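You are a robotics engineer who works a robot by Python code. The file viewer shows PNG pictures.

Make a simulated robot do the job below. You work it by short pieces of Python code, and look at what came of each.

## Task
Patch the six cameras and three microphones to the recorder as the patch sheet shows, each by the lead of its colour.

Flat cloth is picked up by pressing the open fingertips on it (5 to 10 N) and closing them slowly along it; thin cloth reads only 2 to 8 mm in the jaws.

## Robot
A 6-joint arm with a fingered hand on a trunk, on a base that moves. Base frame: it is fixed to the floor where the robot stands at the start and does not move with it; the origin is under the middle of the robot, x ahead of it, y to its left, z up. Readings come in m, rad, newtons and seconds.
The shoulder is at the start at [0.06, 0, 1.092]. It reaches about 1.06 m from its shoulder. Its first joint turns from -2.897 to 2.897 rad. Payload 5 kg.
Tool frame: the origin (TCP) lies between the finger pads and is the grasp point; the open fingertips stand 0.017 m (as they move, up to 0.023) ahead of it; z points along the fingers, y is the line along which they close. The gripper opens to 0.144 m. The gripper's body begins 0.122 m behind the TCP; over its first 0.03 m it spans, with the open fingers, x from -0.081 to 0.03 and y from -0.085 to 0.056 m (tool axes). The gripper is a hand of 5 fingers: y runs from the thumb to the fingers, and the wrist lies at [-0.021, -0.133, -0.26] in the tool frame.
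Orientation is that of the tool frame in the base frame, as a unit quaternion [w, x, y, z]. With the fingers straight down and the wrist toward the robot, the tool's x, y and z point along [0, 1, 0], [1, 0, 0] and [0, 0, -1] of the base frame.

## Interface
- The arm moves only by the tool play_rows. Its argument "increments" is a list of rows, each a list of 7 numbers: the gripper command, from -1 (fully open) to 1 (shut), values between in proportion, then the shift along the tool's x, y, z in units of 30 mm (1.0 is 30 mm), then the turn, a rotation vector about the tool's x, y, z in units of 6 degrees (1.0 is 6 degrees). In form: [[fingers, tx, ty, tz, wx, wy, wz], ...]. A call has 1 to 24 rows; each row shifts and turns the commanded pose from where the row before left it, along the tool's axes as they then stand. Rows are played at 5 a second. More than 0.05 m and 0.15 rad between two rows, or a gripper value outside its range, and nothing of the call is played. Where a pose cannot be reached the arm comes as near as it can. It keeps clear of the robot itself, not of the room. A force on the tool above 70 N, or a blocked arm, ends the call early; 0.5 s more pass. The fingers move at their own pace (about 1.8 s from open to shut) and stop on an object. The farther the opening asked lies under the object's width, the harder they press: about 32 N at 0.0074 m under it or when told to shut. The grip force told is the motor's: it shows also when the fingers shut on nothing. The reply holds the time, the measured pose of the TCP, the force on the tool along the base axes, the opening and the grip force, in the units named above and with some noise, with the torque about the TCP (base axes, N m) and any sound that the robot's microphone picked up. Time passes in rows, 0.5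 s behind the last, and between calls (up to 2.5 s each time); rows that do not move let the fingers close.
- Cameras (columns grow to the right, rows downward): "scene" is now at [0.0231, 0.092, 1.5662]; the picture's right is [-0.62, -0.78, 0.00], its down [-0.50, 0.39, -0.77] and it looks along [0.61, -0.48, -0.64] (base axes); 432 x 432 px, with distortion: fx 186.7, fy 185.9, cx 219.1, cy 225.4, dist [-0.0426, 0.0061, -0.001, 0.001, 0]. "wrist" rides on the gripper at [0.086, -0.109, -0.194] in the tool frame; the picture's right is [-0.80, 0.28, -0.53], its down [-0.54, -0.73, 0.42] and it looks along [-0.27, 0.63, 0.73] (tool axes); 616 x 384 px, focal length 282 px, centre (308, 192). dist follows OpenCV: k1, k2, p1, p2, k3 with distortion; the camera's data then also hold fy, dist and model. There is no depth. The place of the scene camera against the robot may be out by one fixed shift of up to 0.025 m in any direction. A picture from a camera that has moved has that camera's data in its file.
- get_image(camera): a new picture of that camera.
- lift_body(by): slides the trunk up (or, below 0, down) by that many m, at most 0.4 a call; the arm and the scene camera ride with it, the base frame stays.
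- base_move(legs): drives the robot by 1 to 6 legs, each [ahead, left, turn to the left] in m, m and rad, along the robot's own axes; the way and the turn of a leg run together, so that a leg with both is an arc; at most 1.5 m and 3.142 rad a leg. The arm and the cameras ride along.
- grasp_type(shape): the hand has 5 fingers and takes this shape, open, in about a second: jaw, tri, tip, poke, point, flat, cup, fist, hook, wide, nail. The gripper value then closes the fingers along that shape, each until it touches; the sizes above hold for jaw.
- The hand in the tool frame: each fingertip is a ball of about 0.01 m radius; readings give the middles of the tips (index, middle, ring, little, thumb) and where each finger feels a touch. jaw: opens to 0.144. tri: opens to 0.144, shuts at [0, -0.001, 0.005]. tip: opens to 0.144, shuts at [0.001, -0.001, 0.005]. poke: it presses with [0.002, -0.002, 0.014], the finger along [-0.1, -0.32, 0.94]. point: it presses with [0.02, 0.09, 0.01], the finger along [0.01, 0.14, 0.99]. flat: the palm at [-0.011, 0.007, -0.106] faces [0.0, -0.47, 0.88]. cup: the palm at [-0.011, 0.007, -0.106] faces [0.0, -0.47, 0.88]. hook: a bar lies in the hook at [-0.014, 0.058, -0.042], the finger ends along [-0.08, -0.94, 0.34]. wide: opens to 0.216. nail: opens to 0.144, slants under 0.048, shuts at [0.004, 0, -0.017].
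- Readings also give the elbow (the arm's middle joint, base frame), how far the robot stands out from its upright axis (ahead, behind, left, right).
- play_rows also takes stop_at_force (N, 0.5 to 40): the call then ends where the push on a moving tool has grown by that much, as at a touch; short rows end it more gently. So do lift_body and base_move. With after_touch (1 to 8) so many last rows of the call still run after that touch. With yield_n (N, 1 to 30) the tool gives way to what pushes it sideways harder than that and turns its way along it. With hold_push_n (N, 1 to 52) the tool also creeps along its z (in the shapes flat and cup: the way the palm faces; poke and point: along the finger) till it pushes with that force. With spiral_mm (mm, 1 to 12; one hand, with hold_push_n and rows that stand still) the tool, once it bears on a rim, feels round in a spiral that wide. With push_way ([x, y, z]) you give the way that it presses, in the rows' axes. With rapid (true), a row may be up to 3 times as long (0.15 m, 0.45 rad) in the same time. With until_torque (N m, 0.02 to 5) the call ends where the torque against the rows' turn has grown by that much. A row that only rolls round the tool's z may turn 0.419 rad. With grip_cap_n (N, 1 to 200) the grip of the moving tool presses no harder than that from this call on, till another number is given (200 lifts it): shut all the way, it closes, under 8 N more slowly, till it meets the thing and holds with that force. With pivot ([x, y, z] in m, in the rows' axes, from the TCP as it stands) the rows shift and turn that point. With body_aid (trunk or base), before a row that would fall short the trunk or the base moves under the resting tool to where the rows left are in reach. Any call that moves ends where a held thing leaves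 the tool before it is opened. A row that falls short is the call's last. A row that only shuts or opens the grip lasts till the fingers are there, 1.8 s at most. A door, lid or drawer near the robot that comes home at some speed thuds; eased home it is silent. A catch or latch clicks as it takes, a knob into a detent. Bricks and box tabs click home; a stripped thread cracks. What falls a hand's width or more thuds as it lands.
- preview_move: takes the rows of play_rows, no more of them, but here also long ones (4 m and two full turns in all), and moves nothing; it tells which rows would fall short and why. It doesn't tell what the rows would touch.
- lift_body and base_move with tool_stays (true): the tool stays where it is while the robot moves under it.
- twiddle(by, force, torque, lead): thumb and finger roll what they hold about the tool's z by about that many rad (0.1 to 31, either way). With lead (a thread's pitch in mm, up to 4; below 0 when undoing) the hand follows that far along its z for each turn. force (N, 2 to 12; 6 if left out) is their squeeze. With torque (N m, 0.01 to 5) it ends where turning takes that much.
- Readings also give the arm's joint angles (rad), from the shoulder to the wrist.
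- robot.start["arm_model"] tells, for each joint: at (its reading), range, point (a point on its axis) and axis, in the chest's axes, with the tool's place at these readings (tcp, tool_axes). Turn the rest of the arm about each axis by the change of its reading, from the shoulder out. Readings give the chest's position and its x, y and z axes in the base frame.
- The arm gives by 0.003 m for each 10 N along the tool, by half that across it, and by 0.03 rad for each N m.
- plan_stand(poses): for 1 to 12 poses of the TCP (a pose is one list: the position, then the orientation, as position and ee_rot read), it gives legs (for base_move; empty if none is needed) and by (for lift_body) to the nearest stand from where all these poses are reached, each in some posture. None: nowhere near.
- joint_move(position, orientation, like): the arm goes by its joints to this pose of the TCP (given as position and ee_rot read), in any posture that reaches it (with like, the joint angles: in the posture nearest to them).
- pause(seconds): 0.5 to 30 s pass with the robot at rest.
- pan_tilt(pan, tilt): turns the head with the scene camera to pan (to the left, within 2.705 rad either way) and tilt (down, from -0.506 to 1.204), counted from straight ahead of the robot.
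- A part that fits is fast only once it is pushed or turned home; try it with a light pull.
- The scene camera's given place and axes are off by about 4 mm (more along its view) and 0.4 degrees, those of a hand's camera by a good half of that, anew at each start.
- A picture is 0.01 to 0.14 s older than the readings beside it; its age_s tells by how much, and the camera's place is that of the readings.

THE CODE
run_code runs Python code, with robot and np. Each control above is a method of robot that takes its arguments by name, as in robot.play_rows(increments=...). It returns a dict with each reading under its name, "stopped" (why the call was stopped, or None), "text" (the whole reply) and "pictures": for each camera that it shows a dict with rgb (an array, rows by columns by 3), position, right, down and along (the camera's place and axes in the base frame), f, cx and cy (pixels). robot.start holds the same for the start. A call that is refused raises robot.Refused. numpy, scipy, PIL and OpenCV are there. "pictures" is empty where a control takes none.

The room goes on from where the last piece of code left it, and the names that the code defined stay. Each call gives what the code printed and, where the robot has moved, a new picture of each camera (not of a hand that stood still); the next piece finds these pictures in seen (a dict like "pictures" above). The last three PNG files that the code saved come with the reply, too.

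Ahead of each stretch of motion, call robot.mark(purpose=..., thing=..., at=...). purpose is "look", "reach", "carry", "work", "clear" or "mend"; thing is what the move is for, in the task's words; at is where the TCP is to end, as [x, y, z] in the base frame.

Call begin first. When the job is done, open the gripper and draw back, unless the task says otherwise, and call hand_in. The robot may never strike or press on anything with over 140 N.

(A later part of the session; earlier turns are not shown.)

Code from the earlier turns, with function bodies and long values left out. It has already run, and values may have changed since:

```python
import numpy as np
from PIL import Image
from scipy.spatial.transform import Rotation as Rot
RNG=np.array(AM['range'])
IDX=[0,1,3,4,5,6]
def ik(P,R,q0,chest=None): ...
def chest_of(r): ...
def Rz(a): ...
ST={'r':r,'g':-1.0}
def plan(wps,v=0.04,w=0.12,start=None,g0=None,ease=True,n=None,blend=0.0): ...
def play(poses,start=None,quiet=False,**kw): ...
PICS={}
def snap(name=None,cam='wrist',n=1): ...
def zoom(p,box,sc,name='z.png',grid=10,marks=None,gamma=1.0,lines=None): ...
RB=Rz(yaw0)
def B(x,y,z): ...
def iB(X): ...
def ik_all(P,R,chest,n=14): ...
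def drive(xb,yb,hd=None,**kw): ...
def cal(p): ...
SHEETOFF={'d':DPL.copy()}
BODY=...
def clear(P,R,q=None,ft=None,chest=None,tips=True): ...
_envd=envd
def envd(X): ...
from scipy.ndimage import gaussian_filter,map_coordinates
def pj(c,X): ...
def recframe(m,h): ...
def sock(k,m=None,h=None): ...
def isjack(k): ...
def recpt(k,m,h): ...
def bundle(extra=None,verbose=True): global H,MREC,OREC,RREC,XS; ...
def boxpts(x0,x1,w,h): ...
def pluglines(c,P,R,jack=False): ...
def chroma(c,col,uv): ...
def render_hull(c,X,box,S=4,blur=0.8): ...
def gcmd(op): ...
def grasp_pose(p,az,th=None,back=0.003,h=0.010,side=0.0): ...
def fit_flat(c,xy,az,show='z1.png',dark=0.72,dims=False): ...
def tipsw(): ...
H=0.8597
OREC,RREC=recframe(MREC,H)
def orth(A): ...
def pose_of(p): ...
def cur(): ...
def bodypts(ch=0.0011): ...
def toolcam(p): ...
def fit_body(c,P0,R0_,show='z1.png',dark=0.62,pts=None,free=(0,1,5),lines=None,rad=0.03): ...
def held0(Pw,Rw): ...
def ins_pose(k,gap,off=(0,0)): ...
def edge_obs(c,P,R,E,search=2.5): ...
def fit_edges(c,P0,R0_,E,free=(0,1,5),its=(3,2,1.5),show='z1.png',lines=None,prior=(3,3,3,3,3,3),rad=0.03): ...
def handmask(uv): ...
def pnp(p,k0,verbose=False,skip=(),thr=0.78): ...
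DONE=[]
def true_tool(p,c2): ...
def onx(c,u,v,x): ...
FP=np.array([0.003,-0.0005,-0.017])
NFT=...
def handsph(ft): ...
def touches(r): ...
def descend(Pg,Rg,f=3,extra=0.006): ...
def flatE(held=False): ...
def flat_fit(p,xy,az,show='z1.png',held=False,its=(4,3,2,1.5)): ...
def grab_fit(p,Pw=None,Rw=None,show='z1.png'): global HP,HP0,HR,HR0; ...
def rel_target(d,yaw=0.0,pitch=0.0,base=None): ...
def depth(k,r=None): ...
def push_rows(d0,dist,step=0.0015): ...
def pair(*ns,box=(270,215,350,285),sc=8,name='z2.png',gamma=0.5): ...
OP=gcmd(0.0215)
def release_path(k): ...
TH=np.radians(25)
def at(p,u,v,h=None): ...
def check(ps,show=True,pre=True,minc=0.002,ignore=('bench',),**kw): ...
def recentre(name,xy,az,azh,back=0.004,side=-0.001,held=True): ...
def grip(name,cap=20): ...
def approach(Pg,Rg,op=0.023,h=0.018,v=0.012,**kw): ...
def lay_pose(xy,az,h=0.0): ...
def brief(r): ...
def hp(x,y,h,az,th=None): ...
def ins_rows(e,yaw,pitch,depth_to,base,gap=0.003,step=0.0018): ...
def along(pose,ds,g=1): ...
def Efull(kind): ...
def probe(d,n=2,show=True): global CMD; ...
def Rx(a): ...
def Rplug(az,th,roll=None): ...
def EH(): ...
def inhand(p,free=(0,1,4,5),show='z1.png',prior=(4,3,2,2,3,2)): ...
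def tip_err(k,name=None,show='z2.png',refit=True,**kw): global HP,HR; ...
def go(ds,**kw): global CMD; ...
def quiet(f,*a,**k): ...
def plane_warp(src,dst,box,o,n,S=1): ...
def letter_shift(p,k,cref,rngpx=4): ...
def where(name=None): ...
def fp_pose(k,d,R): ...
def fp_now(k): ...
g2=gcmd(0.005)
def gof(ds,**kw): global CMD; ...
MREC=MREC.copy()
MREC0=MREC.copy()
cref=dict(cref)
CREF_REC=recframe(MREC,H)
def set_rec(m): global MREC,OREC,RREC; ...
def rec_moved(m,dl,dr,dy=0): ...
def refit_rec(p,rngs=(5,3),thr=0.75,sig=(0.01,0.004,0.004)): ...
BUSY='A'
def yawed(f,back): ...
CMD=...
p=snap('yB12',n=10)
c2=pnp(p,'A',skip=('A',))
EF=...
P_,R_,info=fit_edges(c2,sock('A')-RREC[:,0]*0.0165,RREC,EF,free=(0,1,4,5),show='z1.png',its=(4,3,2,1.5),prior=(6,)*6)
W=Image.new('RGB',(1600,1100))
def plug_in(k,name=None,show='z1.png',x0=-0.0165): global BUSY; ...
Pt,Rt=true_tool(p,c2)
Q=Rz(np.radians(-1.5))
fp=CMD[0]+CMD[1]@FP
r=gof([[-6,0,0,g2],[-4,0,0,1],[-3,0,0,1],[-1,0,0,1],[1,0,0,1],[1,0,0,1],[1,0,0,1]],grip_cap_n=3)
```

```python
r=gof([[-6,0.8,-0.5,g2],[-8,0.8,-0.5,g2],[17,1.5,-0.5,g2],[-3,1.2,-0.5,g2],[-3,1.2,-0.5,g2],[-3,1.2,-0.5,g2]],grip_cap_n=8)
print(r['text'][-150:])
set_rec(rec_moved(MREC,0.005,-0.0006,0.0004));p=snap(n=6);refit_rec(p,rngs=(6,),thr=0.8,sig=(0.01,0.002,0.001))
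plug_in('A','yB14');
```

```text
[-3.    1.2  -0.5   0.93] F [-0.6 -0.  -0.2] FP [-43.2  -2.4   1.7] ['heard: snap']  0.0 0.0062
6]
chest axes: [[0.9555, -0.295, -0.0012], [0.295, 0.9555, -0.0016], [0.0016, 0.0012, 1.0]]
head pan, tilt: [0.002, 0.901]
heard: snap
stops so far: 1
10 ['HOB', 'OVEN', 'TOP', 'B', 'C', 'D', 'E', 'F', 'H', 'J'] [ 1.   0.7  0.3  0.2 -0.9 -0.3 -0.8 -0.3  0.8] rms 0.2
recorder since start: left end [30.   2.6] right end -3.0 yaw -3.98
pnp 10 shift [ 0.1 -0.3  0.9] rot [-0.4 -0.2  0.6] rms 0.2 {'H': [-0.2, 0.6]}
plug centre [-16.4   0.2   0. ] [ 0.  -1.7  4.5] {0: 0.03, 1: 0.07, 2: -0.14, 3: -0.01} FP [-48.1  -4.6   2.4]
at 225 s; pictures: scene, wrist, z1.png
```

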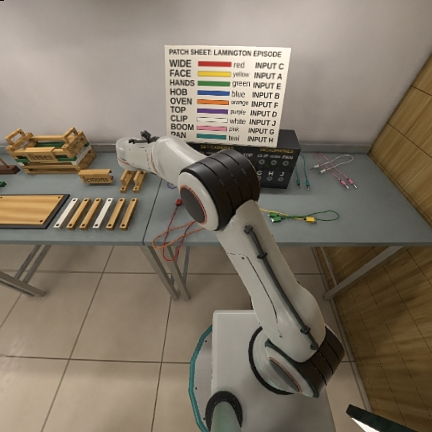

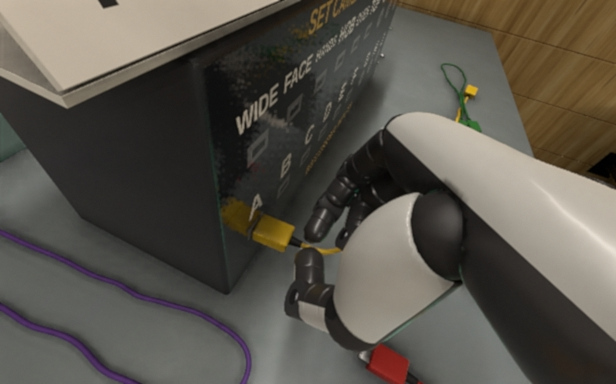

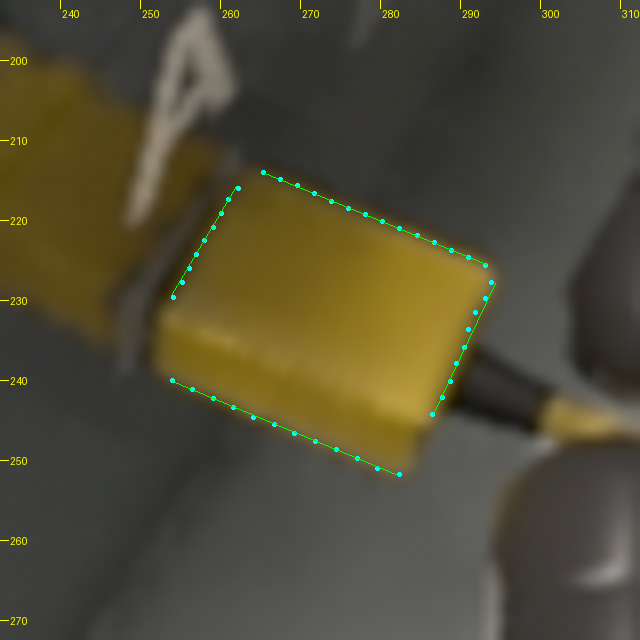

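```python
C0=CMD
r=gof([[1.5,1.5,0.5,g2],[3,3.5,1,g2],[3,4.5,1,g2],[3,4.5,1,g2],[3,4.5,1,g2]])
plug_in('A','yB15');pair('yB14','yB15',box=(235,195,335,275),sc=8,gamma=0.45)
```

```text
[3.   4.5  1.   0.93] F [-0.1 -0.5  0.2] FP [-46.1   1.3   3.9] ['touch: [[0.0058, 0.0057, -0.0104], -, -, -, -]']  0.1 0.0061
pnp 9 shift [ 1.4 -0.4  1. ] rot [0.9 0.8 0. ] rms 0.17 {}
plug centre [-16.3   0.5   0. ] [ 0.  -1.9  3. ] {0: -0.01, 1: 0.1, 2: -0.34, 3: 0.0} FP [-44.9   0.6   4.8]
at 226 s; pictures: scene, wrist, z1.png, z2.png
```

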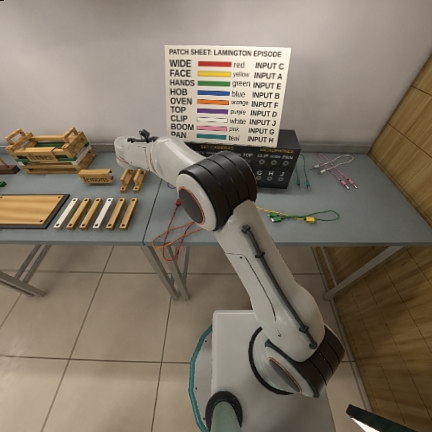

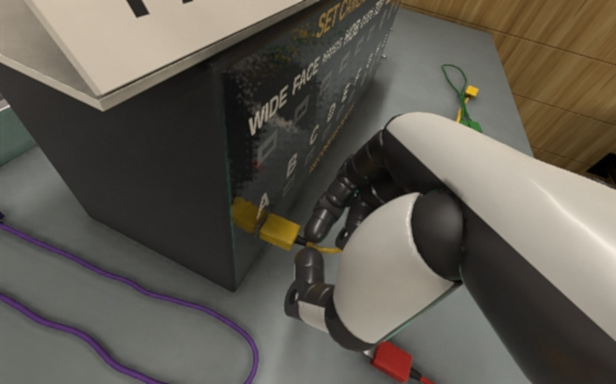

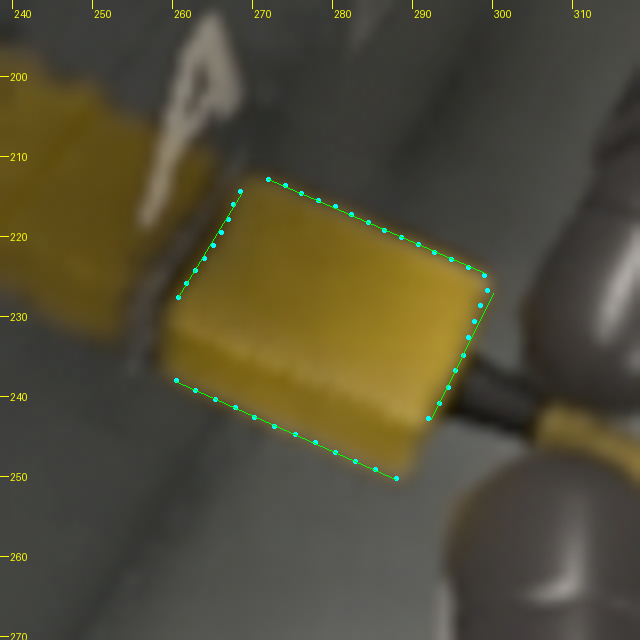

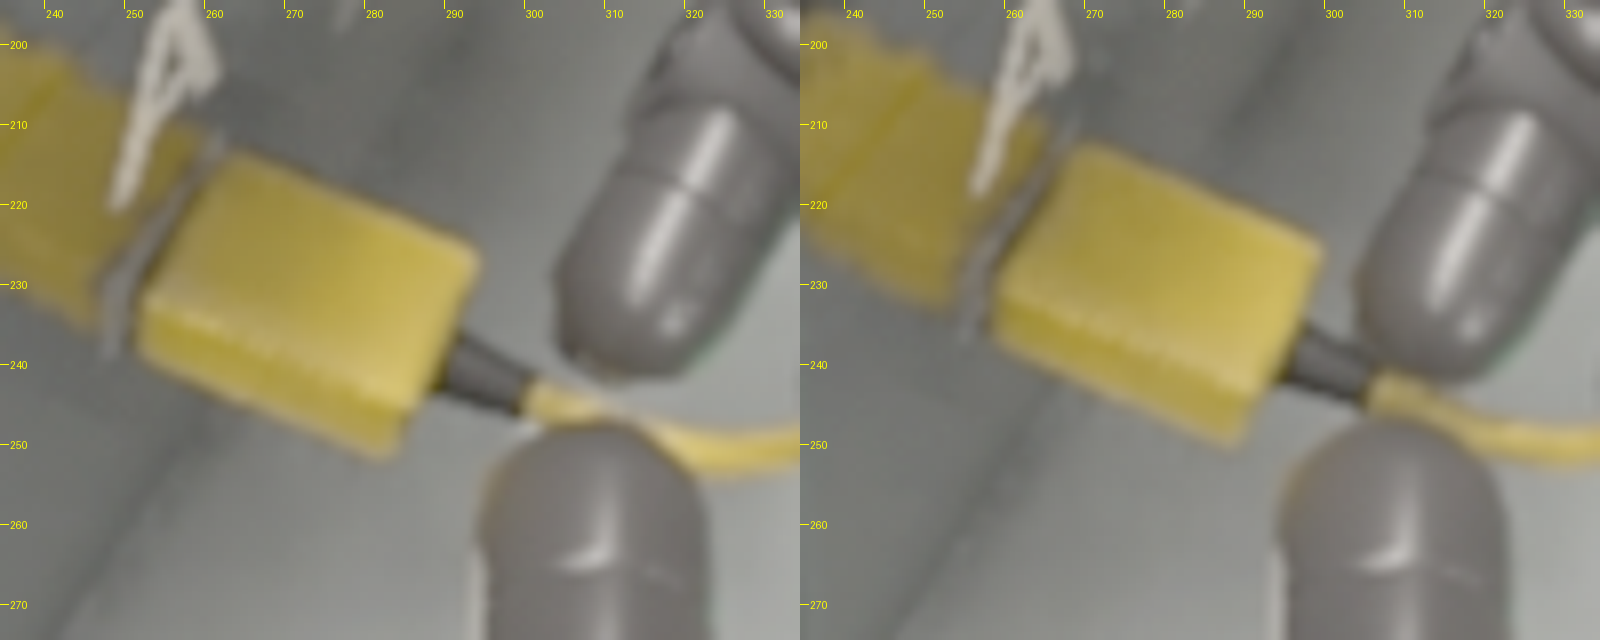

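```python
def letter_cam(p,k,c0=None,din=0.0,its=3):
    """camera corrected (in, and across the line of sight) by the letter over socket k"""
    c=dict(c0 or cal(p));c['position']=c['position']+RREC[:,0]*din
    o0,R0_=CREF_REC;Q=RREC@R0_.T;cr=dict(cref);cr['position']=OREC+Q@(cref['position']-o0)
    for a_ in('right','down','along'): cr[a_]=Q@cref[a_]
    for it in range(its):
        ctr=sock(k)+RREC@np.array([0,0,0.022]);u0=pj(c,ctr)[0];box=(int(u0[0])-16,int(u0[1])-24,int(u0[0])+16,int(u0[1])+24);S=4
        w,X,t=plane_warp(cr,c,box,sock(k),RREC[:,0],S);Y=(X-sock(k))@RREC
        T=((w[...,2]>95)&(w[...,1]>95)&(abs(Y[...,1])<0.013)&(Y[...,2]>0.009)&(Y[...,2]<0.036)).astype(float)
        Tb=gaussian_filter(T,0.8*S);Tb=Tb-gaussian_filter(Tb,2.5*S);g=p['rgb'][...,1].astype(float);g=g-gaussian_filter(g,2.5)
        U,V=np.meshgrid(np.arange(box[0],box[2],1/S),np.arange(box[1],box[3],1/S));M=gaussian_filter(T,2*S)>0.02
        sc=lambda d:-np.corrcoef(map_coordinates(g,[V[M]+d[1],U[M]+d[0]],order=1),Tb[M])[0,1]
        rg=3.5 if it==0 else 1
        best=min((sc((a,b)),a,b) for a in np.arange(-rg,rg+.1,0.25) for b in np.arange(-rg,rg+.1,0.25));d=np.array(best[1:])
        z=(ctr-c['position'])@c['along'];c['position']=c['position']-(c['right']*d[0]+c['down']*d[1])*z/c['f']
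    return c,-best[0]
Mk=MREC.copy();set_rec(MREC0)
EB=[((-5,-9.7,5.75),(-12,-9.7,5.75),6),((13.6,-7,5.75),(13.6,5,5.75),9),((-13.6,-8,5.75),(-13.6,6,5.75),9)]
ims=[]
for n,k,x0,din in(('w27','C',-0.028,0),('w28','C',-0.020,0),('w29','C',-0.019,0),('w31','C',-0.0175,0),('w32','C',-0.015,0),('w33','C',-0.015,0),('w34','C',-0.015,0),('yB3','A',-0.023,0),('yB4','A',-0.021,0),('yB5','A',-0.017,-0.002)):
    c,q_=letter_cam(PICS[n],k,din=din)
    P_,R_,info=fit_edges(c,sock(k)+RREC[:,0]*x0,RREC,EB,free=(0,1,5),show='t.png',its=(3,2,1.5),prior=(6,)*6)
    print(n,round(q_,2),'cam shift',np.round(RREC.T@(c['position']-cal(PICS[n])['position'])*1000,1),'centre',np.round(RREC.T@(P_-sock(k))*1000,1),np.round(np.degrees(Rot.from_matrix(RREC.T@R_).as_rotvec()[2]),1),info)
set_rec(Mk)
import os;os.remove('t.png')
```

```text
w27 0.87 cam shift [-0.6  0.1 -0.1] centre [-28.2   0.5   0. ] 1.6 {0: -0.01, 1: 0.49, 2: -0.06}
w28 0.86 cam shift [-0.6  0.4 -0.4] centre [-21.4   0.2   0. ] 4.7 {0: 0.01, 1: -0.24, 2: 0.04}
w29 0.76 cam shift [ 0.1  0.2 -0.1] centre [-19.9   0.4   0. ] 3.7 {0: 0.0, 1: 0.5, 2: 0.02}
w31 0.69 cam shift [-0.6 -0.9  0.7] centre [-18.6  -0.5   0. ] 3.9 {0: 0.01, 1: -0.14, 2: 0.11}
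w32 0.71 cam shift [ 0.7 -1.1  1. ] centre [-14.5  -0.5   0. ] 4.4 {0: 0.0, 1: -0.6, 2: 0.43}
w33 0.71 cam shift [0.6 0.  0. ] centre [-14.9  -0.2   0. ] 5.6 {0: 0.04, 1: -0.83, 2: 0.1}
w34 0.72 cam shift [ 0.6 -0.1  0.2] centre [-15.    1.1   0. ] 4.8 {0: 0.04, 1: -0.7, 2: 0.15}
yB3 0.87 cam shift [ 0.3  0.2 -0.2] centre [-22.6   1.5   0. ] 1.3 {0: 0.05, 1: -0.16, 2: 0.05}
yB4 0.87 cam shift [-0.7 -0.2  0.1] centre [-21.8   2.6   0. ] 1.3 {0: -0.0, 1: -0.19, 2: 0.09}
yB5 0.37 cam shift [-0.3  1.  -0.8] centre [-18.5   2.2   0. ] -3.4 {0: 0.02, 1: -0.13, 2: 0.12}
at 226 s; pictures: none, as the robot has not moved
```

```python
p=snap('yB15',n=10)
c,q_=letter_cam(p,'A')
for E_ in (EB,EB[::2],EB[:2]):
    P_,R_,info=fit_edges(c,sock('A')+RREC[:,0]*-0.016,RREC,E_,free=(0,1,5),show='z1.png',its=(3,2,1.5),prior=(6,)*6)
    print(round(q_,2),'cam shift',np.round(RREC.T@(c['position']-cal(p)['position'])*1000,1),'centre',np.round(RREC.T@(P_-sock('A'))*1000,1),np.round(np.degrees(Rot.from_matrix(RREC.T@R_).as_rotvec()[2]),1),info)
Mk=MREC.copy();set_rec(MREC0);ims=[]
for n,k,x0 in(('w27','C',-0.028),('w31','C',-0.0175),('w32','C',-0.015),('w33','C',-0.015),('w34','C',-0.015),('yB3','A',-0.023)):
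    c,q_=letter_cam(PICS[n],k)
    P_,R_,info=fit_edges(c,sock(k)+RREC[:,0]*x0,RREC,EB[::2],free=(0,1,5),show=None,its=(3,2,1.5),prior=(6,)*6)
    print(n,'rear edge only',np.round(RREC.T@(P_-sock(k))*1000,1))
    if n in('w31','w34'):
        q=lambda a,b:pj(c,sock(k)+RREC@np.array([0,a,b]))[0]
        ims.append(zoom(PICS[n],(275,215,340,265),12,None,gamma=0.42,lines=[[q(-.014,.006),q(.014,.006)]],marks=[q(0,0.022)]))
set_rec(Mk)
W=Image.new('RGB',(1560,600));[W.paste(im,(780*i,0)) for i,im in enumerate(ims)];W.save('z2.png')
c,q_=letter_cam(p,'A');q=lambda a,b:pj(c,sock('A')+RREC@np.array([0,a,b]))[0]
zoom(p,(245,200,310,260),12,'z1.png',gamma=0.42,lines=[[q(-.014,.006),q(.014,.006)]],marks=[q(0,0.022)]);
```

```text
0.95 cam shift [ 1.4 -0.8  1. ] centre [-16.4   0.9   0. ] 4.6 {0: 0.01, 1: 0.18, 2: -0.03}
0.95 cam shift [ 1.4 -0.8  1. ] centre [-16.3   1.2   0. ] 6.7 {0: 0.0, 1: -0.01}
0.95 cam shift [ 1.4 -0.8  1. ] centre [-16.5   0.6   0. ] 2.3 {0: 0.02, 1: -0.01}
w27 rear edge only [-28.2   0.6   0. ]
w31 rear edge only [-18.6  -0.6   0. ]
w32 rear edge only [-14.9  -0.2   0. ]
w33 rear edge only [-15.   -0.1   0. ]
w34 rear edge only [-15.1   1.1   0. ]
yB3 rear edge only [-22.7   1.5   0. ]
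at 226 s; pictures: z2.png, z1.png
```

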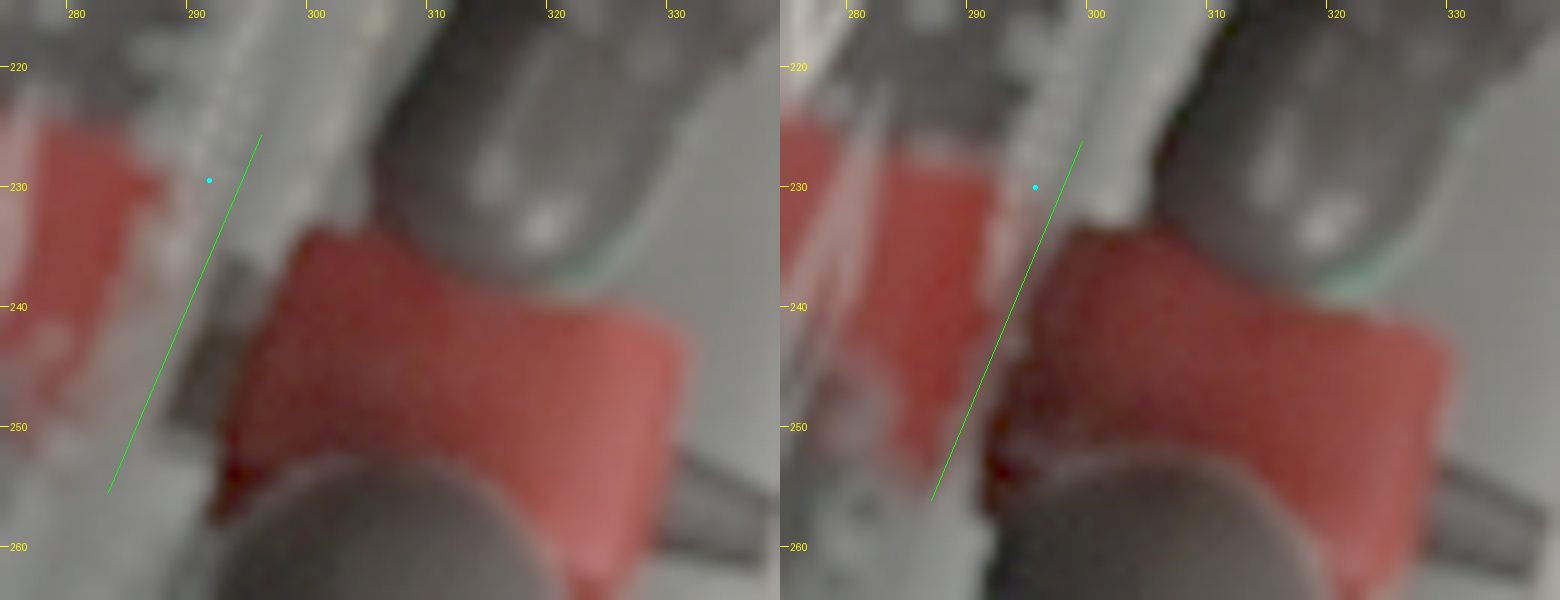

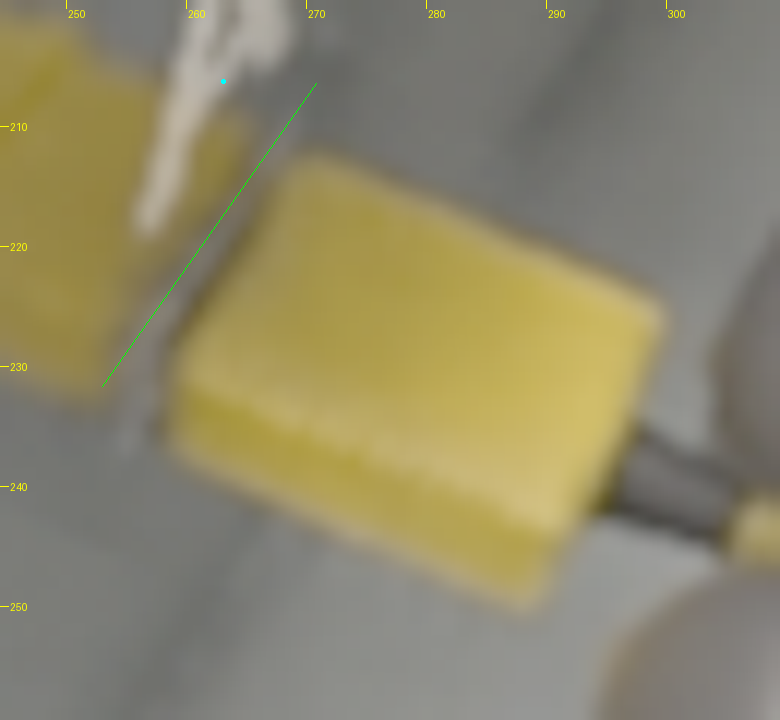

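```python
C0=(CMD[0]+RREC@np.array([0.0026,-0.0016,0.0006]),CMD[1]);g2=gcmd(0.006)
r=gof([[-8,0,0,g2],[-13,0,0,g2],[-13,0,0,g2],[19,0.5,0,g2],[-6,0.5,0,g2],[-6,0.5,0,g2],[-6,0.5,0,g2]])
set_rec(rec_moved(MREC,0.005,-0.0003,0.0004));p=snap(n=6);refit_rec(p,rngs=(6,),thr=0.8,sig=(0.01,0.002,0.001))
plug_in('A','yB16');
```

```text
[-6.    0.5   0.    0.92] F [-1.2 -0.6 -0.1] FP [-49.5  -1.2   2.9] []  0.0 0.0063
10 ['WIDE', 'HOB', 'OVEN', 'TOP', 'B', 'C', 'D', 'E', 'F', 'J'] [-1.6 -1.   0.2 -0.  -0.4 -0.2  2.6  0.3 -0.7] rms 0.13
recorder since start: left end [33.5  3.3] right end -4.4 yaw -4.55
pnp 10 shift [ 0.2 -0.2  0.4] rot [ 2.6  0.5 -0.9] rms 0.15 {}
plug centre [-16.   -0.2   0. ] [ 0.  -1.1  3.8] {0: 0.08, 1: 0.17, 2: -0.4, 3: -0.06} FP [-52.4  -3.7   4.3]
at 228 s; pictures: scene, wrist, z1.png
```

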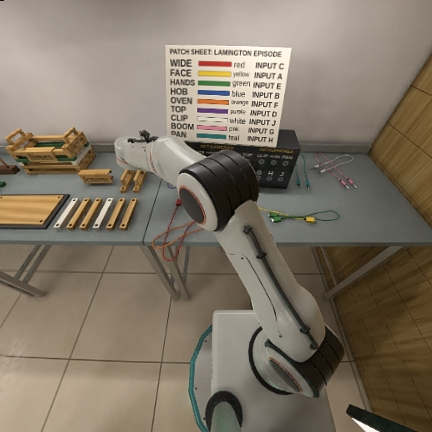

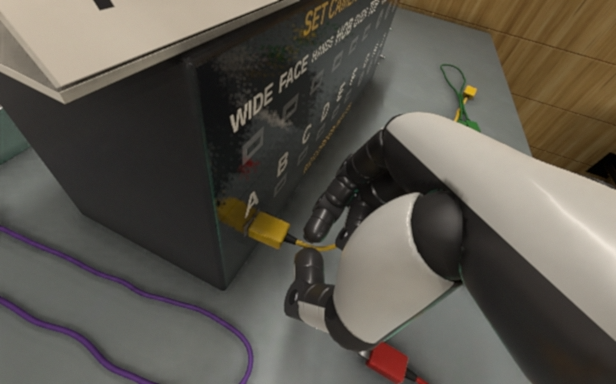

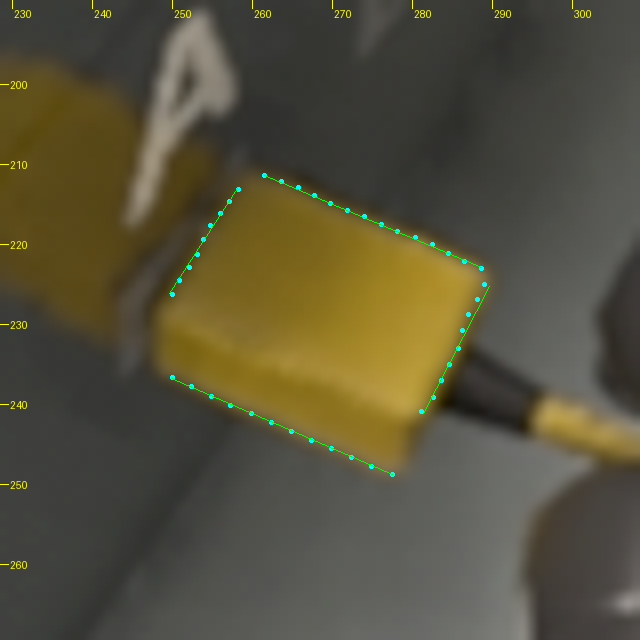

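```python
DONE.append('A');BUSY=None
print(NFT); print(np.round(RNG,2),IDX)
_envd0=envd
def envd(X):
    E=_envd0(X);o0,R0_=recframe(MREC0,H)
    if SHEETOFF['d'] is not None: E['sheet']=_envd((X-OREC)@RREC@R0_.T+o0)['sheet']
    return E
for x0 in(1.132,1.178):
  for th in(20,25,30,35):
    for roll in(-8,-3,3,8):
        R=Rplug(np.radians(90),np.radians(th),np.radians(roll));P=B(x0,-0.263,H+0.0125)-R@FP
        c_=clear(P,R,ft=NFT);print(x0,th,roll,{k:round(v,3) for k,v in c_.items() if v<0.03})
```

```text
[[0.0034, 0.0291, -0.0166], [-0.0121, -0.0051, -0.067], [-0.0352, -0.0097, -0.0784], [-0.0513, -0.0123, -0.0885], [0.0021, -0.03, -0.0179]]
[[-2.86  2.86]
 [-1.47  2.06]
 [ 0.    0.  ]
 [ 0.03  2.57]
 [-2.86  2.86]
 [-2.86  2.86]
 [-3.    3.  ]] [0, 1, 3, 4, 5, 6]
1.132 20 -8 {'bench': -0.002, 'rec': -0.035, 'sheet': -0.015}
1.132 20 -3 {'bench': 0.0, 'lip': 0.03, 'rec': -0.026, 'sheet': -0.013}
1.132 20 3 {'bench': 0.001, 'lip': 0.026, 'rec': -0.027, 'sheet': -0.003}
1.132 20 8 {'bench': -0.002, 'lip': 0.023, 'rec': -0.023, 'sheet': 0.005}
1.132 25 -8 {'bench': -0.002, 'rec': -0.033, 'sheet': 0.002}
1.132 25 -3 {'bench': 0.0, 'lip': 0.029, 'rec': -0.025, 'sheet': 0.002}
1.132 25 3 {'bench': 0.001, 'lip': 0.026, 'rec': -0.014, 'sheet': 0.007}
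1.132 25 8 {'bench': -0.002, 'lip': 0.023, 'rec': -0.01, 'sheet': 0.012}
1.132 30 -8 {'bench': -0.002, 'rec': -0.032, 'sheet': 0.02}
1.132 30 -3 {'bench': 0.0, 'lip': 0.029, 'rec': -0.023, 'sheet': 0.019}
1.132 30 3 {'bench': 0.001, 'lip': 0.026, 'rec': -0.013, 'sheet': 0.021}
1.132 30 8 {'bench': -0.002, 'lip': 0.024, 'rec': -0.008, 'sheet': 0.024}
1.132 35 -8 {'bench': -0.002, 'rec': -0.03}
1.132 35 -3 {'bench': 0.0, 'lip': 0.029, 'rec': -0.022}
1.132 35 3 {'bench': 0.001, 'lip': 0.026, 'rec': -0.012}
1.132 35 8 {'bench': -0.002, 'lip': 0.024, 'rec': -0.008}
1.178 20 -8 {'bench': -0.002, 'lip': -0.006, 'wall': 0.008, 'rec': -0.023, 'sheet': -0.019}
1.178 20 -3 {'bench': 0.0, 'lip': -0.008, 'wall': 0.004, 'rec': -0.02, 'sheet': -0.015}
1.178 20 3 {'bench': 0.001, 'lip': -0.013, 'wall': 0.001, 'rec': -0.013, 'sheet': -0.003}
1.178 20 8 {'bench': -0.002, 'lip': -0.018, 'wall': -0.002, 'rec': 0.0, 'sheet': 0.005}
1.178 25 -8 {'bench': -0.002, 'lip': -0.006, 'wall': 0.008, 'rec': -0.022, 'sheet': -0.001}
1.178 25 -3 {'bench': 0.0, 'lip': -0.008, 'wall': 0.004, 'rec': -0.011, 'sheet': -0.001}
1.178 25 3 {'bench': 0.001, 'lip': -0.014, 'wall': 0.001, 'rec': -0.001, 'sheet': 0.005}
1.178 25 8 {'bench': -0.002, 'lip': -0.019, 'wall': -0.002, 'rec': 0.008, 'sheet': 0.01}
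1.178 30 -8 {'bench': -0.002, 'lip': -0.006, 'wall': 0.008, 'rec': -0.023, 'sheet': 0.016}
1.178 30 -3 {'bench': 0.0, 'lip': -0.009, 'wall': 0.004, 'rec': -0.011, 'sheet': 0.016}
1.178 30 3 {'bench': 0.001, 'lip': -0.015, 'wall': 0.001, 'rec': 0.001, 'sheet': 0.018}
1.178 30 8 {'bench': -0.002, 'lip': -0.02, 'wall': -0.001, 'rec': 0.017, 'sheet': 0.022}
1.178 35 -8 {'bench': -0.002, 'lip': -0.006, 'wall': 0.007, 'rec': -0.025}
1.178 35 -3 {'bench': 0.0, 'lip': -0.011, 'wall': 0.004, 'rec': -0.014}
1.178 35 3 {'bench': 0.001, 'lip': -0.016, 'wall': 0.001, 'rec': -0.001}
1.178 35 8 {'bench': -0.002, 'lip': -0.022, 'wall': -0.001, 'rec': 0.016}
at 228 s; pictures: none, as the robot has not moved
```

```python
print(np.round(np.array(BODY),3).tolist())
print('back right corner',np.round(iB(OREC+RREC@np.array([MREC[4],-MREC[3],0])),3))
NFT2=np.array(NFT);NFT2[0,1]=0.0255;NFT2[4,1]=-0.0255;NFT2=NFT2.tolist()
for az in(105,115,120,125,130,140):
  for th in(10,18,25):
    for roll in(-3,3):
        R=Rplug(np.radians(az),np.radians(th),np.radians(roll));P=B(1.132,-0.254,H+0.0125)-R@FP
        c_=clear(P,R,ft=NFT2);print(az,th,roll,{k:round(v,3) for k,v in c_.items() if v<0.03 and k!='bench'})
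# where blue lies, from the pictures that showed it
ims=[]
for n,p in PICS.items():
    c=cal(p);X=B(1.15,-0.254,H+0.006);z=(X-c['position'])@c['along'];u=pj(c,X)[0]
    if z>0 and 0<u[0]<p['rgb'].shape[1] and 0<u[1]<p['rgb'].shape[0]:
        a=p['rgb'][max(int(u[1])-10,0):int(u[1])+10,max(int(u[0])-14,0):int(u[0])+14].astype(int);nb=((a[...,2]-a[...,0])>35).sum()
        if nb>6: print(n,np.round(u),nb,np.round(iB(c['position']),2));ims.append(n)
```

```text
[[0.015, 0.035, -0.1, 0.018], [-0.011, 0.033, -0.103, 0.018], [-0.036, 0.032, -0.107, 0.018], [-0.062, 0.03, -0.11, 0.018], [0.008, -0.01, -0.135, 0.024], [-0.013, -0.01, -0.137, 0.024], [-0.034, -0.01, -0.138, 0.024], [-0.055, -0.01, -0.14, 0.024], [0.008, -0.06, -0.135, 0.025], [-0.018, -0.055, -0.15, 0.027], [-0.045, -0.05, -0.165, 0.028], [-0.021, -0.075, -0.185, 0.038], [-0.021, -0.094, -0.21, 0.043], [-0.021, -0.114, -0.235, 0.047], [-0.021, -0.133, -0.26, 0.052], [0.088, -0.115, -0.202, 0.022], [0.08, -0.115, -0.205, 0.01], [0.053, -0.11, -0.208, 0.01], [0.027, -0.105, -0.212, 0.01], [0.0, -0.1, -0.215, 0.01]]
back right corner [ 1.064 -0.332  0.86 ]
105 10 -3 {'lip': 0.025, 'rec': -0.037, 'sheet': -0.021}
105 10 3 {'lip': 0.021, 'rec': -0.038, 'sheet': -0.009}
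105 18 -3 {'lip': 0.022, 'rec': -0.021, 'sheet': 0.002}
105 18 3 {'lip': 0.02, 'rec': -0.018, 'sheet': 0.002}
105 25 -3 {'lip': 0.021, 'rec': -0.011, 'sheet': 0.025}
105 25 3 {'lip': 0.02, 'rec': -0.003, 'sheet': 0.022}
115 10 -3 {'lip': 0.016, 'rec': -0.025, 'sheet': -0.002}
115 10 3 {'lip': 0.011, 'rec': -0.023, 'sheet': -0.006}
115 18 -3 {'lip': 0.012, 'rec': -0.012, 'sheet': 0.023}
115 18 3 {'lip': 0.01, 'wall': 0.029, 'rec': -0.001, 'sheet': 0.016}
115 25 -3 {'lip': 0.011, 'rec': -0.011}
115 25 3 {'lip': 0.009, 'wall': 0.026, 'rec': 0.001}
120 10 -3 {'lip': 0.012, 'rec': -0.018, 'sheet': 0.009}
120 10 3 {'lip': 0.008, 'wall': 0.028, 'rec': -0.015, 'sheet': 0.002}
120 18 -3 {'lip': 0.008, 'wall': 0.029, 'rec': -0.012}
120 18 3 {'lip': 0.006, 'wall': 0.023, 'rec': 0.0, 'sheet': 0.024}
120 25 -3 {'lip': 0.006, 'wall': 0.025, 'rec': -0.011}
120 25 3 {'lip': 0.004, 'wall': 0.02, 'rec': 0.001}
125 10 -3 {'lip': 0.009, 'wall': 0.029, 'rec': -0.017, 'sheet': 0.021}
125 10 3 {'lip': 0.005, 'wall': 0.024, 'rec': -0.006, 'sheet': 0.01}
125 18 -3 {'lip': 0.005, 'wall': 0.024, 'rec': -0.012}
125 18 3 {'lip': 0.002, 'wall': 0.018, 'rec': 0.0}
125 25 -3 {'lip': 0.003, 'wall': 0.019, 'rec': -0.011}
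125 25 3 {'lip': -0.001, 'wall': 0.014, 'rec': 0.001}
130 10 -3 {'lip': 0.006, 'wall': 0.026, 'rec': -0.017}
130 10 3 {'lip': 0.002, 'wall': 0.02, 'rec': -0.005, 'sheet': 0.019}
130 18 -3 {'lip': 0.002, 'wall': 0.019, 'rec': -0.012}
130 18 3 {'lip': -0.001, 'wall': 0.014, 'rec': 0.0}
130 25 -3 {'lip': -0.001, 'wall': 0.014, 'rec': -0.009}
130 25 3 {'lip': -0.005, 'wall': 0.009, 'rec': 0.001}
140 10 -3 {'lip': 0.003, 'wall': 0.02, 'rec': -0.017}
140 10 3 {'lip': -0.001, 'wall': 0.014, 'rec': -0.005}
140 18 -3 {'lip': -0.003, 'wall': 0.011, 'rec': -0.01}
140 18 3 {'lip': -0.004, 'wall': 0.007, 'rec': 0.0}
140 25 -3 {'lip': -0.005, 'wall': 0.005, 'rec': 0.001}
140 25 3 {'lip': -0.01, 'wall': 0.001, 'rec': 0.002}
w4 [348. 140.] 45 [ 0.88 -0.32  1.49]
w7 [376. 124.] 36 [ 0.8  -0.26  1.58]
s7 [265. 203.] 13 [0.41 0.01 1.61]
w11 [ 73. 160.] 328 [0.83 0.14 1.2 ]
w27 [201.  63.] 13 [0.89 0.12 1.11]
w28 [205.  65.] 374 [0.9  0.12 1.11]
w29 [205.  65.] 231 [0.9  0.12 1.11]
w30 [209.  69.] 305 [0.9  0.12 1.12]
w31 [209.  68.] 264 [0.9  0.13 1.11]
w32 [210.  68.] 16 [0.9  0.12 1.11]
w33 [210.  69.] 43 [0.9  0.12 1.11]
w34 [210.  68.] 70 [0.9  0.12 1.11]
w38 [208.  77.] 187 [0.89 0.12 1.13]
w41 [339.  45.] 12 [ 0.61 -0.63  1.14]
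w42 [361.  16.] 12 [ 0.6  -0.64  1.08]
y2a [366.   3.] 12 [ 0.58 -0.65  1.06]
y2g [367.   4.] 10 [ 0.58 -0.65  1.07]
at 228 s; pictures: none, as the robot has not moved
```

```python
def sim(ps,q0,chest,ft=None,every=0):
    q=np.array(q0,float);m={};Q=[q];err=0
    for i,(P,R,g) in enumerate(ps):
        q,e=ik(P,R,q,chest);Q.append(q);err=max(err,e)
        for k,v in clear(P,R,q,ft=ft or NFT2,chest=chest).items():
            if k not in m or v<m[k][0]: m[k]=(round(v,3),i)
    Q=np.array(Q);marg=np.minimum(Q[:,IDX]-RNG[IDX,0],RNG[IDX,1]-Q[:,IDX]).min(0)
    print(len(ps),'rows err',round(err,4),'dq',np.round(np.abs(np.diff(Q,axis=0)).max(),2),'margin',np.round(marg,2),'end',np.round(q[IDX],2),{k:v for k,v in m.items() if v[0]<0.04})
    if every: print(np.round(Q[::every][:,IDX],2))
    return q
def hp(x,y,h,az,th=25,roll=-3):
    R=Rplug(np.radians(az),np.radians(th),np.radians(roll));return B(x,y,H+h)-R@FP,R
ch=chest_of(ST['r']);print(np.round(iB(ch[0]),3))
P0,R0=CMD;a=RREC[:,0]
def leg1():
    return plan([(P0-a*0.008+[0,0,0.018],R0,OP),(*hp(0.84,0.03,0.15,5),OP),(*hp(0.81,-0.16,0.19,15),OP),(*hp(0.82,-0.30,0.20,50),OP),(*hp(0.89,-0.42,0.20,100,25,0),gcmd(0.03)),(*hp(0.95,-0.42,0.17,116,24,4),gcmd(0.03))],v=0.035,w=0.09,start=CMD,g0=OP,blend=1.2)
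q1=sim(leg1(),ST['r']['joint angles'],ch)
for dx,dy in((0.15,0),(0.15,-0.05)):
    sh=RB@np.array([dx,dy,0]);ch2=(ch[0]+sh,ch[1]);st=(leg1()[-1][0]+sh,leg1()[-1][1])
    ps=plan([(*hp(1.135,-0.31,0.08,118,24,5),0.6),(*hp(1.132,-0.262,0.03,118,24,5),0.6),(*hp(1.132,-0.256,0.0125,118,24,5),0.6)],v=0.02,start=st,g0=0.6)
    q2=sim(ps,q1,ch2)
    ps2=plan([(*hp(1.135,-0.31,0.08,118,24,5),1),(*hp(1.10,-0.42,0.25,118,24,5),1),(*hp(0.85,-0.42,0.3,110),1),(*hp(0.72,-0.38,0.1,100),1),(*hp(0.72,-0.38,0.013,100),1)],v=0.03,start=ps[-1][:2],g0=1)
    q3=sim(ps2,q2,ch2)
    for k in('B','F','HOB','J','PAN'):
        P,R=fp_pose(k,[-30,0,6],RREC@RB.T@Rplug(0,TH));sols=ik_all(P,R,ch2);print(k,[np.round(q[IDX],2).tolist() for q in sols][:3])
```

```text
[ 0.222 -0.174  0.985]
32 rows err 0.0095 dq 0.4 margin [2.13 0.95 0.17 1.53 0.7  0.95] end [ 0.59  1.11  0.21 -0.03  2.15 -1.47] {}
14 rows err 0.0077 dq 0.21 margin [2.27 0.92 0.17 2.56 0.71 1.54] end [ 0.35  0.87  1.    0.3   1.45 -1.34] {'bench': (0.0, 13), 'lip': (0.005, 13), 'wall': (0.018, 8), 'rec': (0.005, 13), 'sheet': (0.038, 13)}
31 rows err 0.0282 dq 0.33 margin [1.74 0.94 0.17 2.4  0.53 0.94] end [ 1.13  0.09  2.26  0.46  1.41 -2.07] {'bench': (0.001, 30), 'lip': (0.006, 0), 'wall': (0.019, 2), 'rec': (0.008, 0)}
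B [[-0.82, 0.41, 1.68, -1.28, 1.8, 2.29]]
F [[-0.53, 0.06, 2.14, -1.28, 1.47, 2.34], [-0.53, 0.06, 2.14, 2.71, -1.47, 0.05]]
HOB [[-0.7, 0.14, 1.84, -1.33, 1.81, 2.13]]
J [[-0.16, -0.12, 2.34, 2.46, -1.16, -0.24], [-0.16, -0.12, 2.34, -1.32, 1.16, 2.26]]
PAN [[-0.16, -0.23, 2.23, -1.27, 1.32, 2.0], [-0.16, -0.23, 2.23, 2.62, -1.32, -0.4]]
16 rows err 0.0073 dq 0.17 margin [2.27 0.94 0.17 2.51 0.71 1.54] end [ 0.28  0.82  1.1   0.35  1.35 -1.28] {'bench': (0.0, 15), 'lip': (0.005, 15), 'wall': (0.018, 10), 'rec': (0.005, 15), 'sheet': (0.038, 15)}
31 rows err 0.0141 dq 0.32 margin [1.8  1.01 0.17 2.34 0.6  0.97] end [ 1.06 -0.03  2.39  0.52  1.35 -2.03] {'bench': (0.001, 30), 'lip': (0.006, 0), 'wall': (0.019, 2), 'rec': (0.008, 0)}
B [[-0.88, 0.51, 1.53, -1.3, 1.9, 2.25]]
F [[-0.63, 0.13, 2.06, 2.79, -1.56, 0.13], [-0.63, 0.13, 2.06, -1.27, 1.56, 2.35]]
HOB [[-0.77, 0.23, 1.73, -1.34, 1.9, 2.12]]
J [[-0.3, -0.09, 2.31, 2.55, -1.28, -0.13], [-0.3, -0.09, 2.31, -1.31, 1.28, 2.3]]
PAN [[-0.3, -0.2, 2.2, 2.68, -1.44, -0.26], [-0.3, -0.2, 2.2, -1.29, 1.44, 2.05]]
at 228 s; pictures: none, as the robot has not moved
```

```python
gO=gcmd(0.028)
ps=[(P0,R0,gcmd(0.016))]+plan([(P0-a*0.006+[0,0,0.02],R0,OP),(*hp(0.84,0.03,0.15,5),OP),(*hp(0.81,-0.16,0.19,15),OP),(*hp(0.81,-0.30,0.20,50),OP),(*hp(0.86,-0.42,0.21,105,25,2),gO)],v=0.033,w=0.08,start=CMD,g0=gcmd(0.016),blend=1.2)
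robot.mark(purpose='reach',thing='blue lead behind the recorder',at=hp(1.132,-0.256,0.0125,118,24,5)[0].tolist())
if check(ps,ft=NFT2):
    r=play(ps,start=CMD,grip_cap_n=20);CMD=ps[-1][:2]
    s_=snap('sB',cam='scene',n=4);zoom(s_,(150,120,400,260),6,'z1.png',gamma=0.7)
    r=drive(0.375,-0.2);CMD=cur()
    p=snap('b1',n=3);Image.fromarray(p['rgb']).resize((1232,768),Image.BICUBIC).save('w.png')
```

```text
33 rows; ikerr 0.0 max dq 0.34 end q [ 0.68  0.55  1.07  0.18  1.77 -1.4 ] {'bench': (0.047, 0), 'rec': (0.04, 0)}
t:236.6 | position:[0.6981, -0.6525, 1.0509] | ft_force:[-0.2, 0.4, 0.2] | ft_torque:[0.01, -0.05, 0.02] | opening:0.0279 | finger_force:0.1 | joint angles:[0.686, 0.545, 0.0, 1.08, 0.194, 1.759, -1.4] | stopped:  | []
t:238.3 | position:[0.8405, -0.7231, 1.0509] | ft_force:[0.3, 0.3, 0.0] | ft_torque:[-0.03, -0.02, 0.01] | opening:0.0279 | finger_force:0.0 | joint angles:[0.686, 0.545, 0.0, 1.08, 0.194, 1.761, -1.401] | stopped:  | []
base in bench frame [ 0.377 -0.201] -0.298 tcp [ 1.0167 -0.4424  1.0509]
at 238 s; pictures: scene, wrist, z1.png, w.png
```

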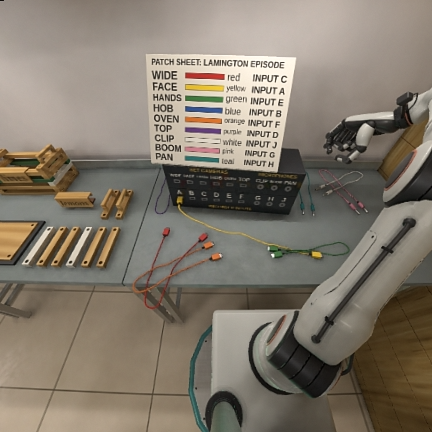

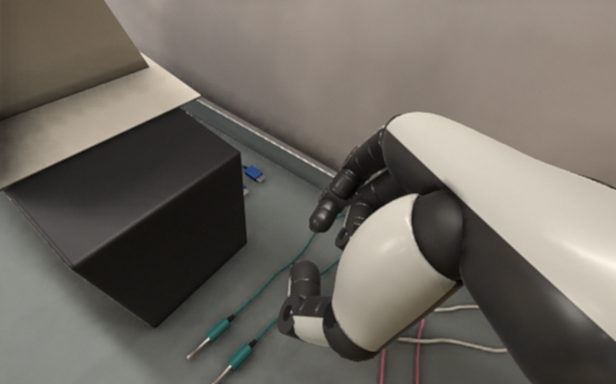

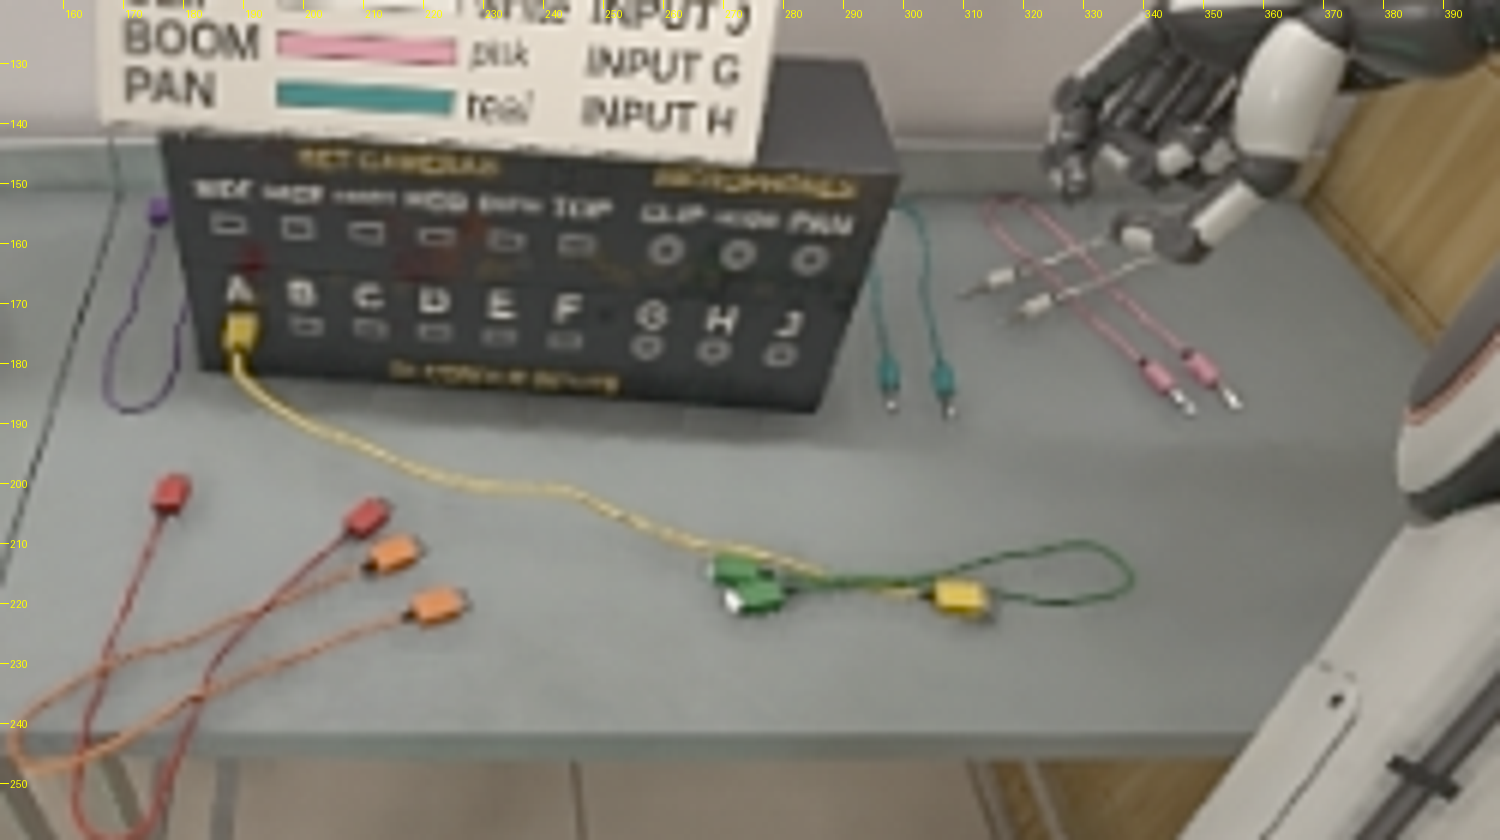

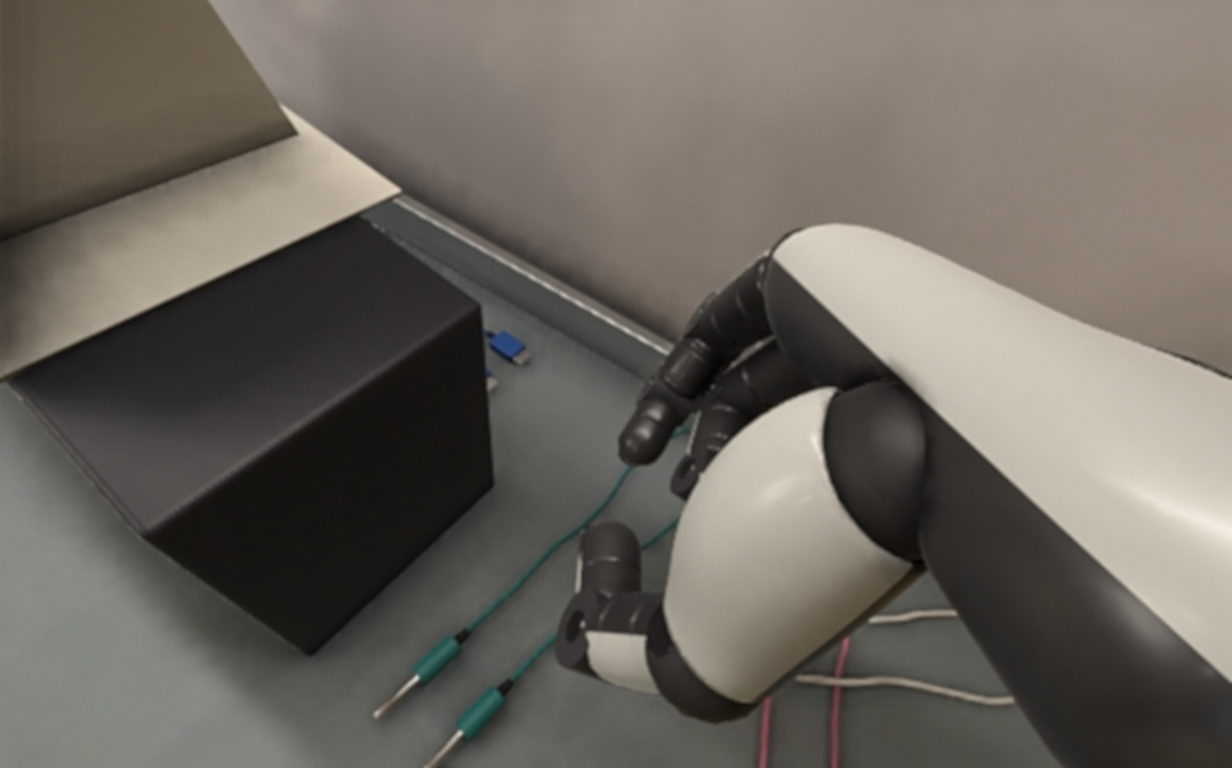

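```python
p=PICS['b1'];c=cal(p)
def rc(x,y,z): return OREC+RREC@np.array([x,y,z])
W_,D_,T_=MREC[3],MREC[4],MREC[5]
print(np.round(pj(c,np.array([rc(0,-W_,0),rc(D_,-W_,0),rc(D_,-W_,T_),rc(0,-W_,T_)])),1))
print('seen',[np.round(at(p,u,v,h),4).tolist() for u,v,h in((154.5,328,0),(246.5,242,0),(240,152.5,0.1995),(73.5,268,0.1995))])
print('model',[np.round(iB(x),4).tolist() for x in(rc(0,-W_,0),rc(D_,-W_,0))])
pr,azr=flat_fit(p,at(p,253.5,172)[:2],np.radians(-90));print('near tip',np.round(at(p,246,191,0.008),4))
ps=plan([(*hp(1.10,-0.38,0.15,115,24,5),gO),(*hp(1.135,-0.30,0.07,118,24,6),gO)],v=0.025,w=0.08,start=CMD,g0=gO,blend=1)
if check(ps,ft=NFT2):
    r=play(ps,start=CMD);CMD=ps[-1][:2]
    p=snap('b2',n=3);Image.fromarray(p['rgb']).resize((1232,768),Image.BICUBIC).save('w.png')
```

```text
[[155.  327.8]
 [246.2 242.4]
 [239.  151.4]
 [ 70.4 266.7]]
seen [[0.9081, -0.3156, 0.8597], [1.0647, -0.3319, 0.8597], [1.0627, -0.3344, 1.0592], [0.9092, -0.3191, 1.0592]]
model [[0.9086, -0.316, 0.8597], [1.064, -0.3319, 0.8597]]
plug [ 1.175  -0.2597  0.8657] -95.8 {0: 0.02, 1: -0.13, 2: 0.94, 3: -0.04, 4: -0.09, 5: 0.22}
near tip [ 1.1357 -0.2733  0.8677]
12 rows; ikerr 0.0 max dq 0.07 end q [ 0.37  0.86  0.88  0.2   1.6  -1.31] {'bench': (0.057, 11), 'lip': (0.03, 11), 'wall': (0.017, 11), 'rec': (0.013, 10)}
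t:241.9 | position:[0.9939, -0.6185, 0.9127] | ft_force:[-0.3, -0.4, 0.1] | ft_torque:[-0.01, 0.0, 0.01] | opening:0.0279 | finger_force:0.1 | joint angles:[0.379, 0.862, 0.0, 0.878, 0.201, 1.609, -1.323] | stopped:  | []
at 242 s; pictures: scene, wrist, z1.png, w.png
```

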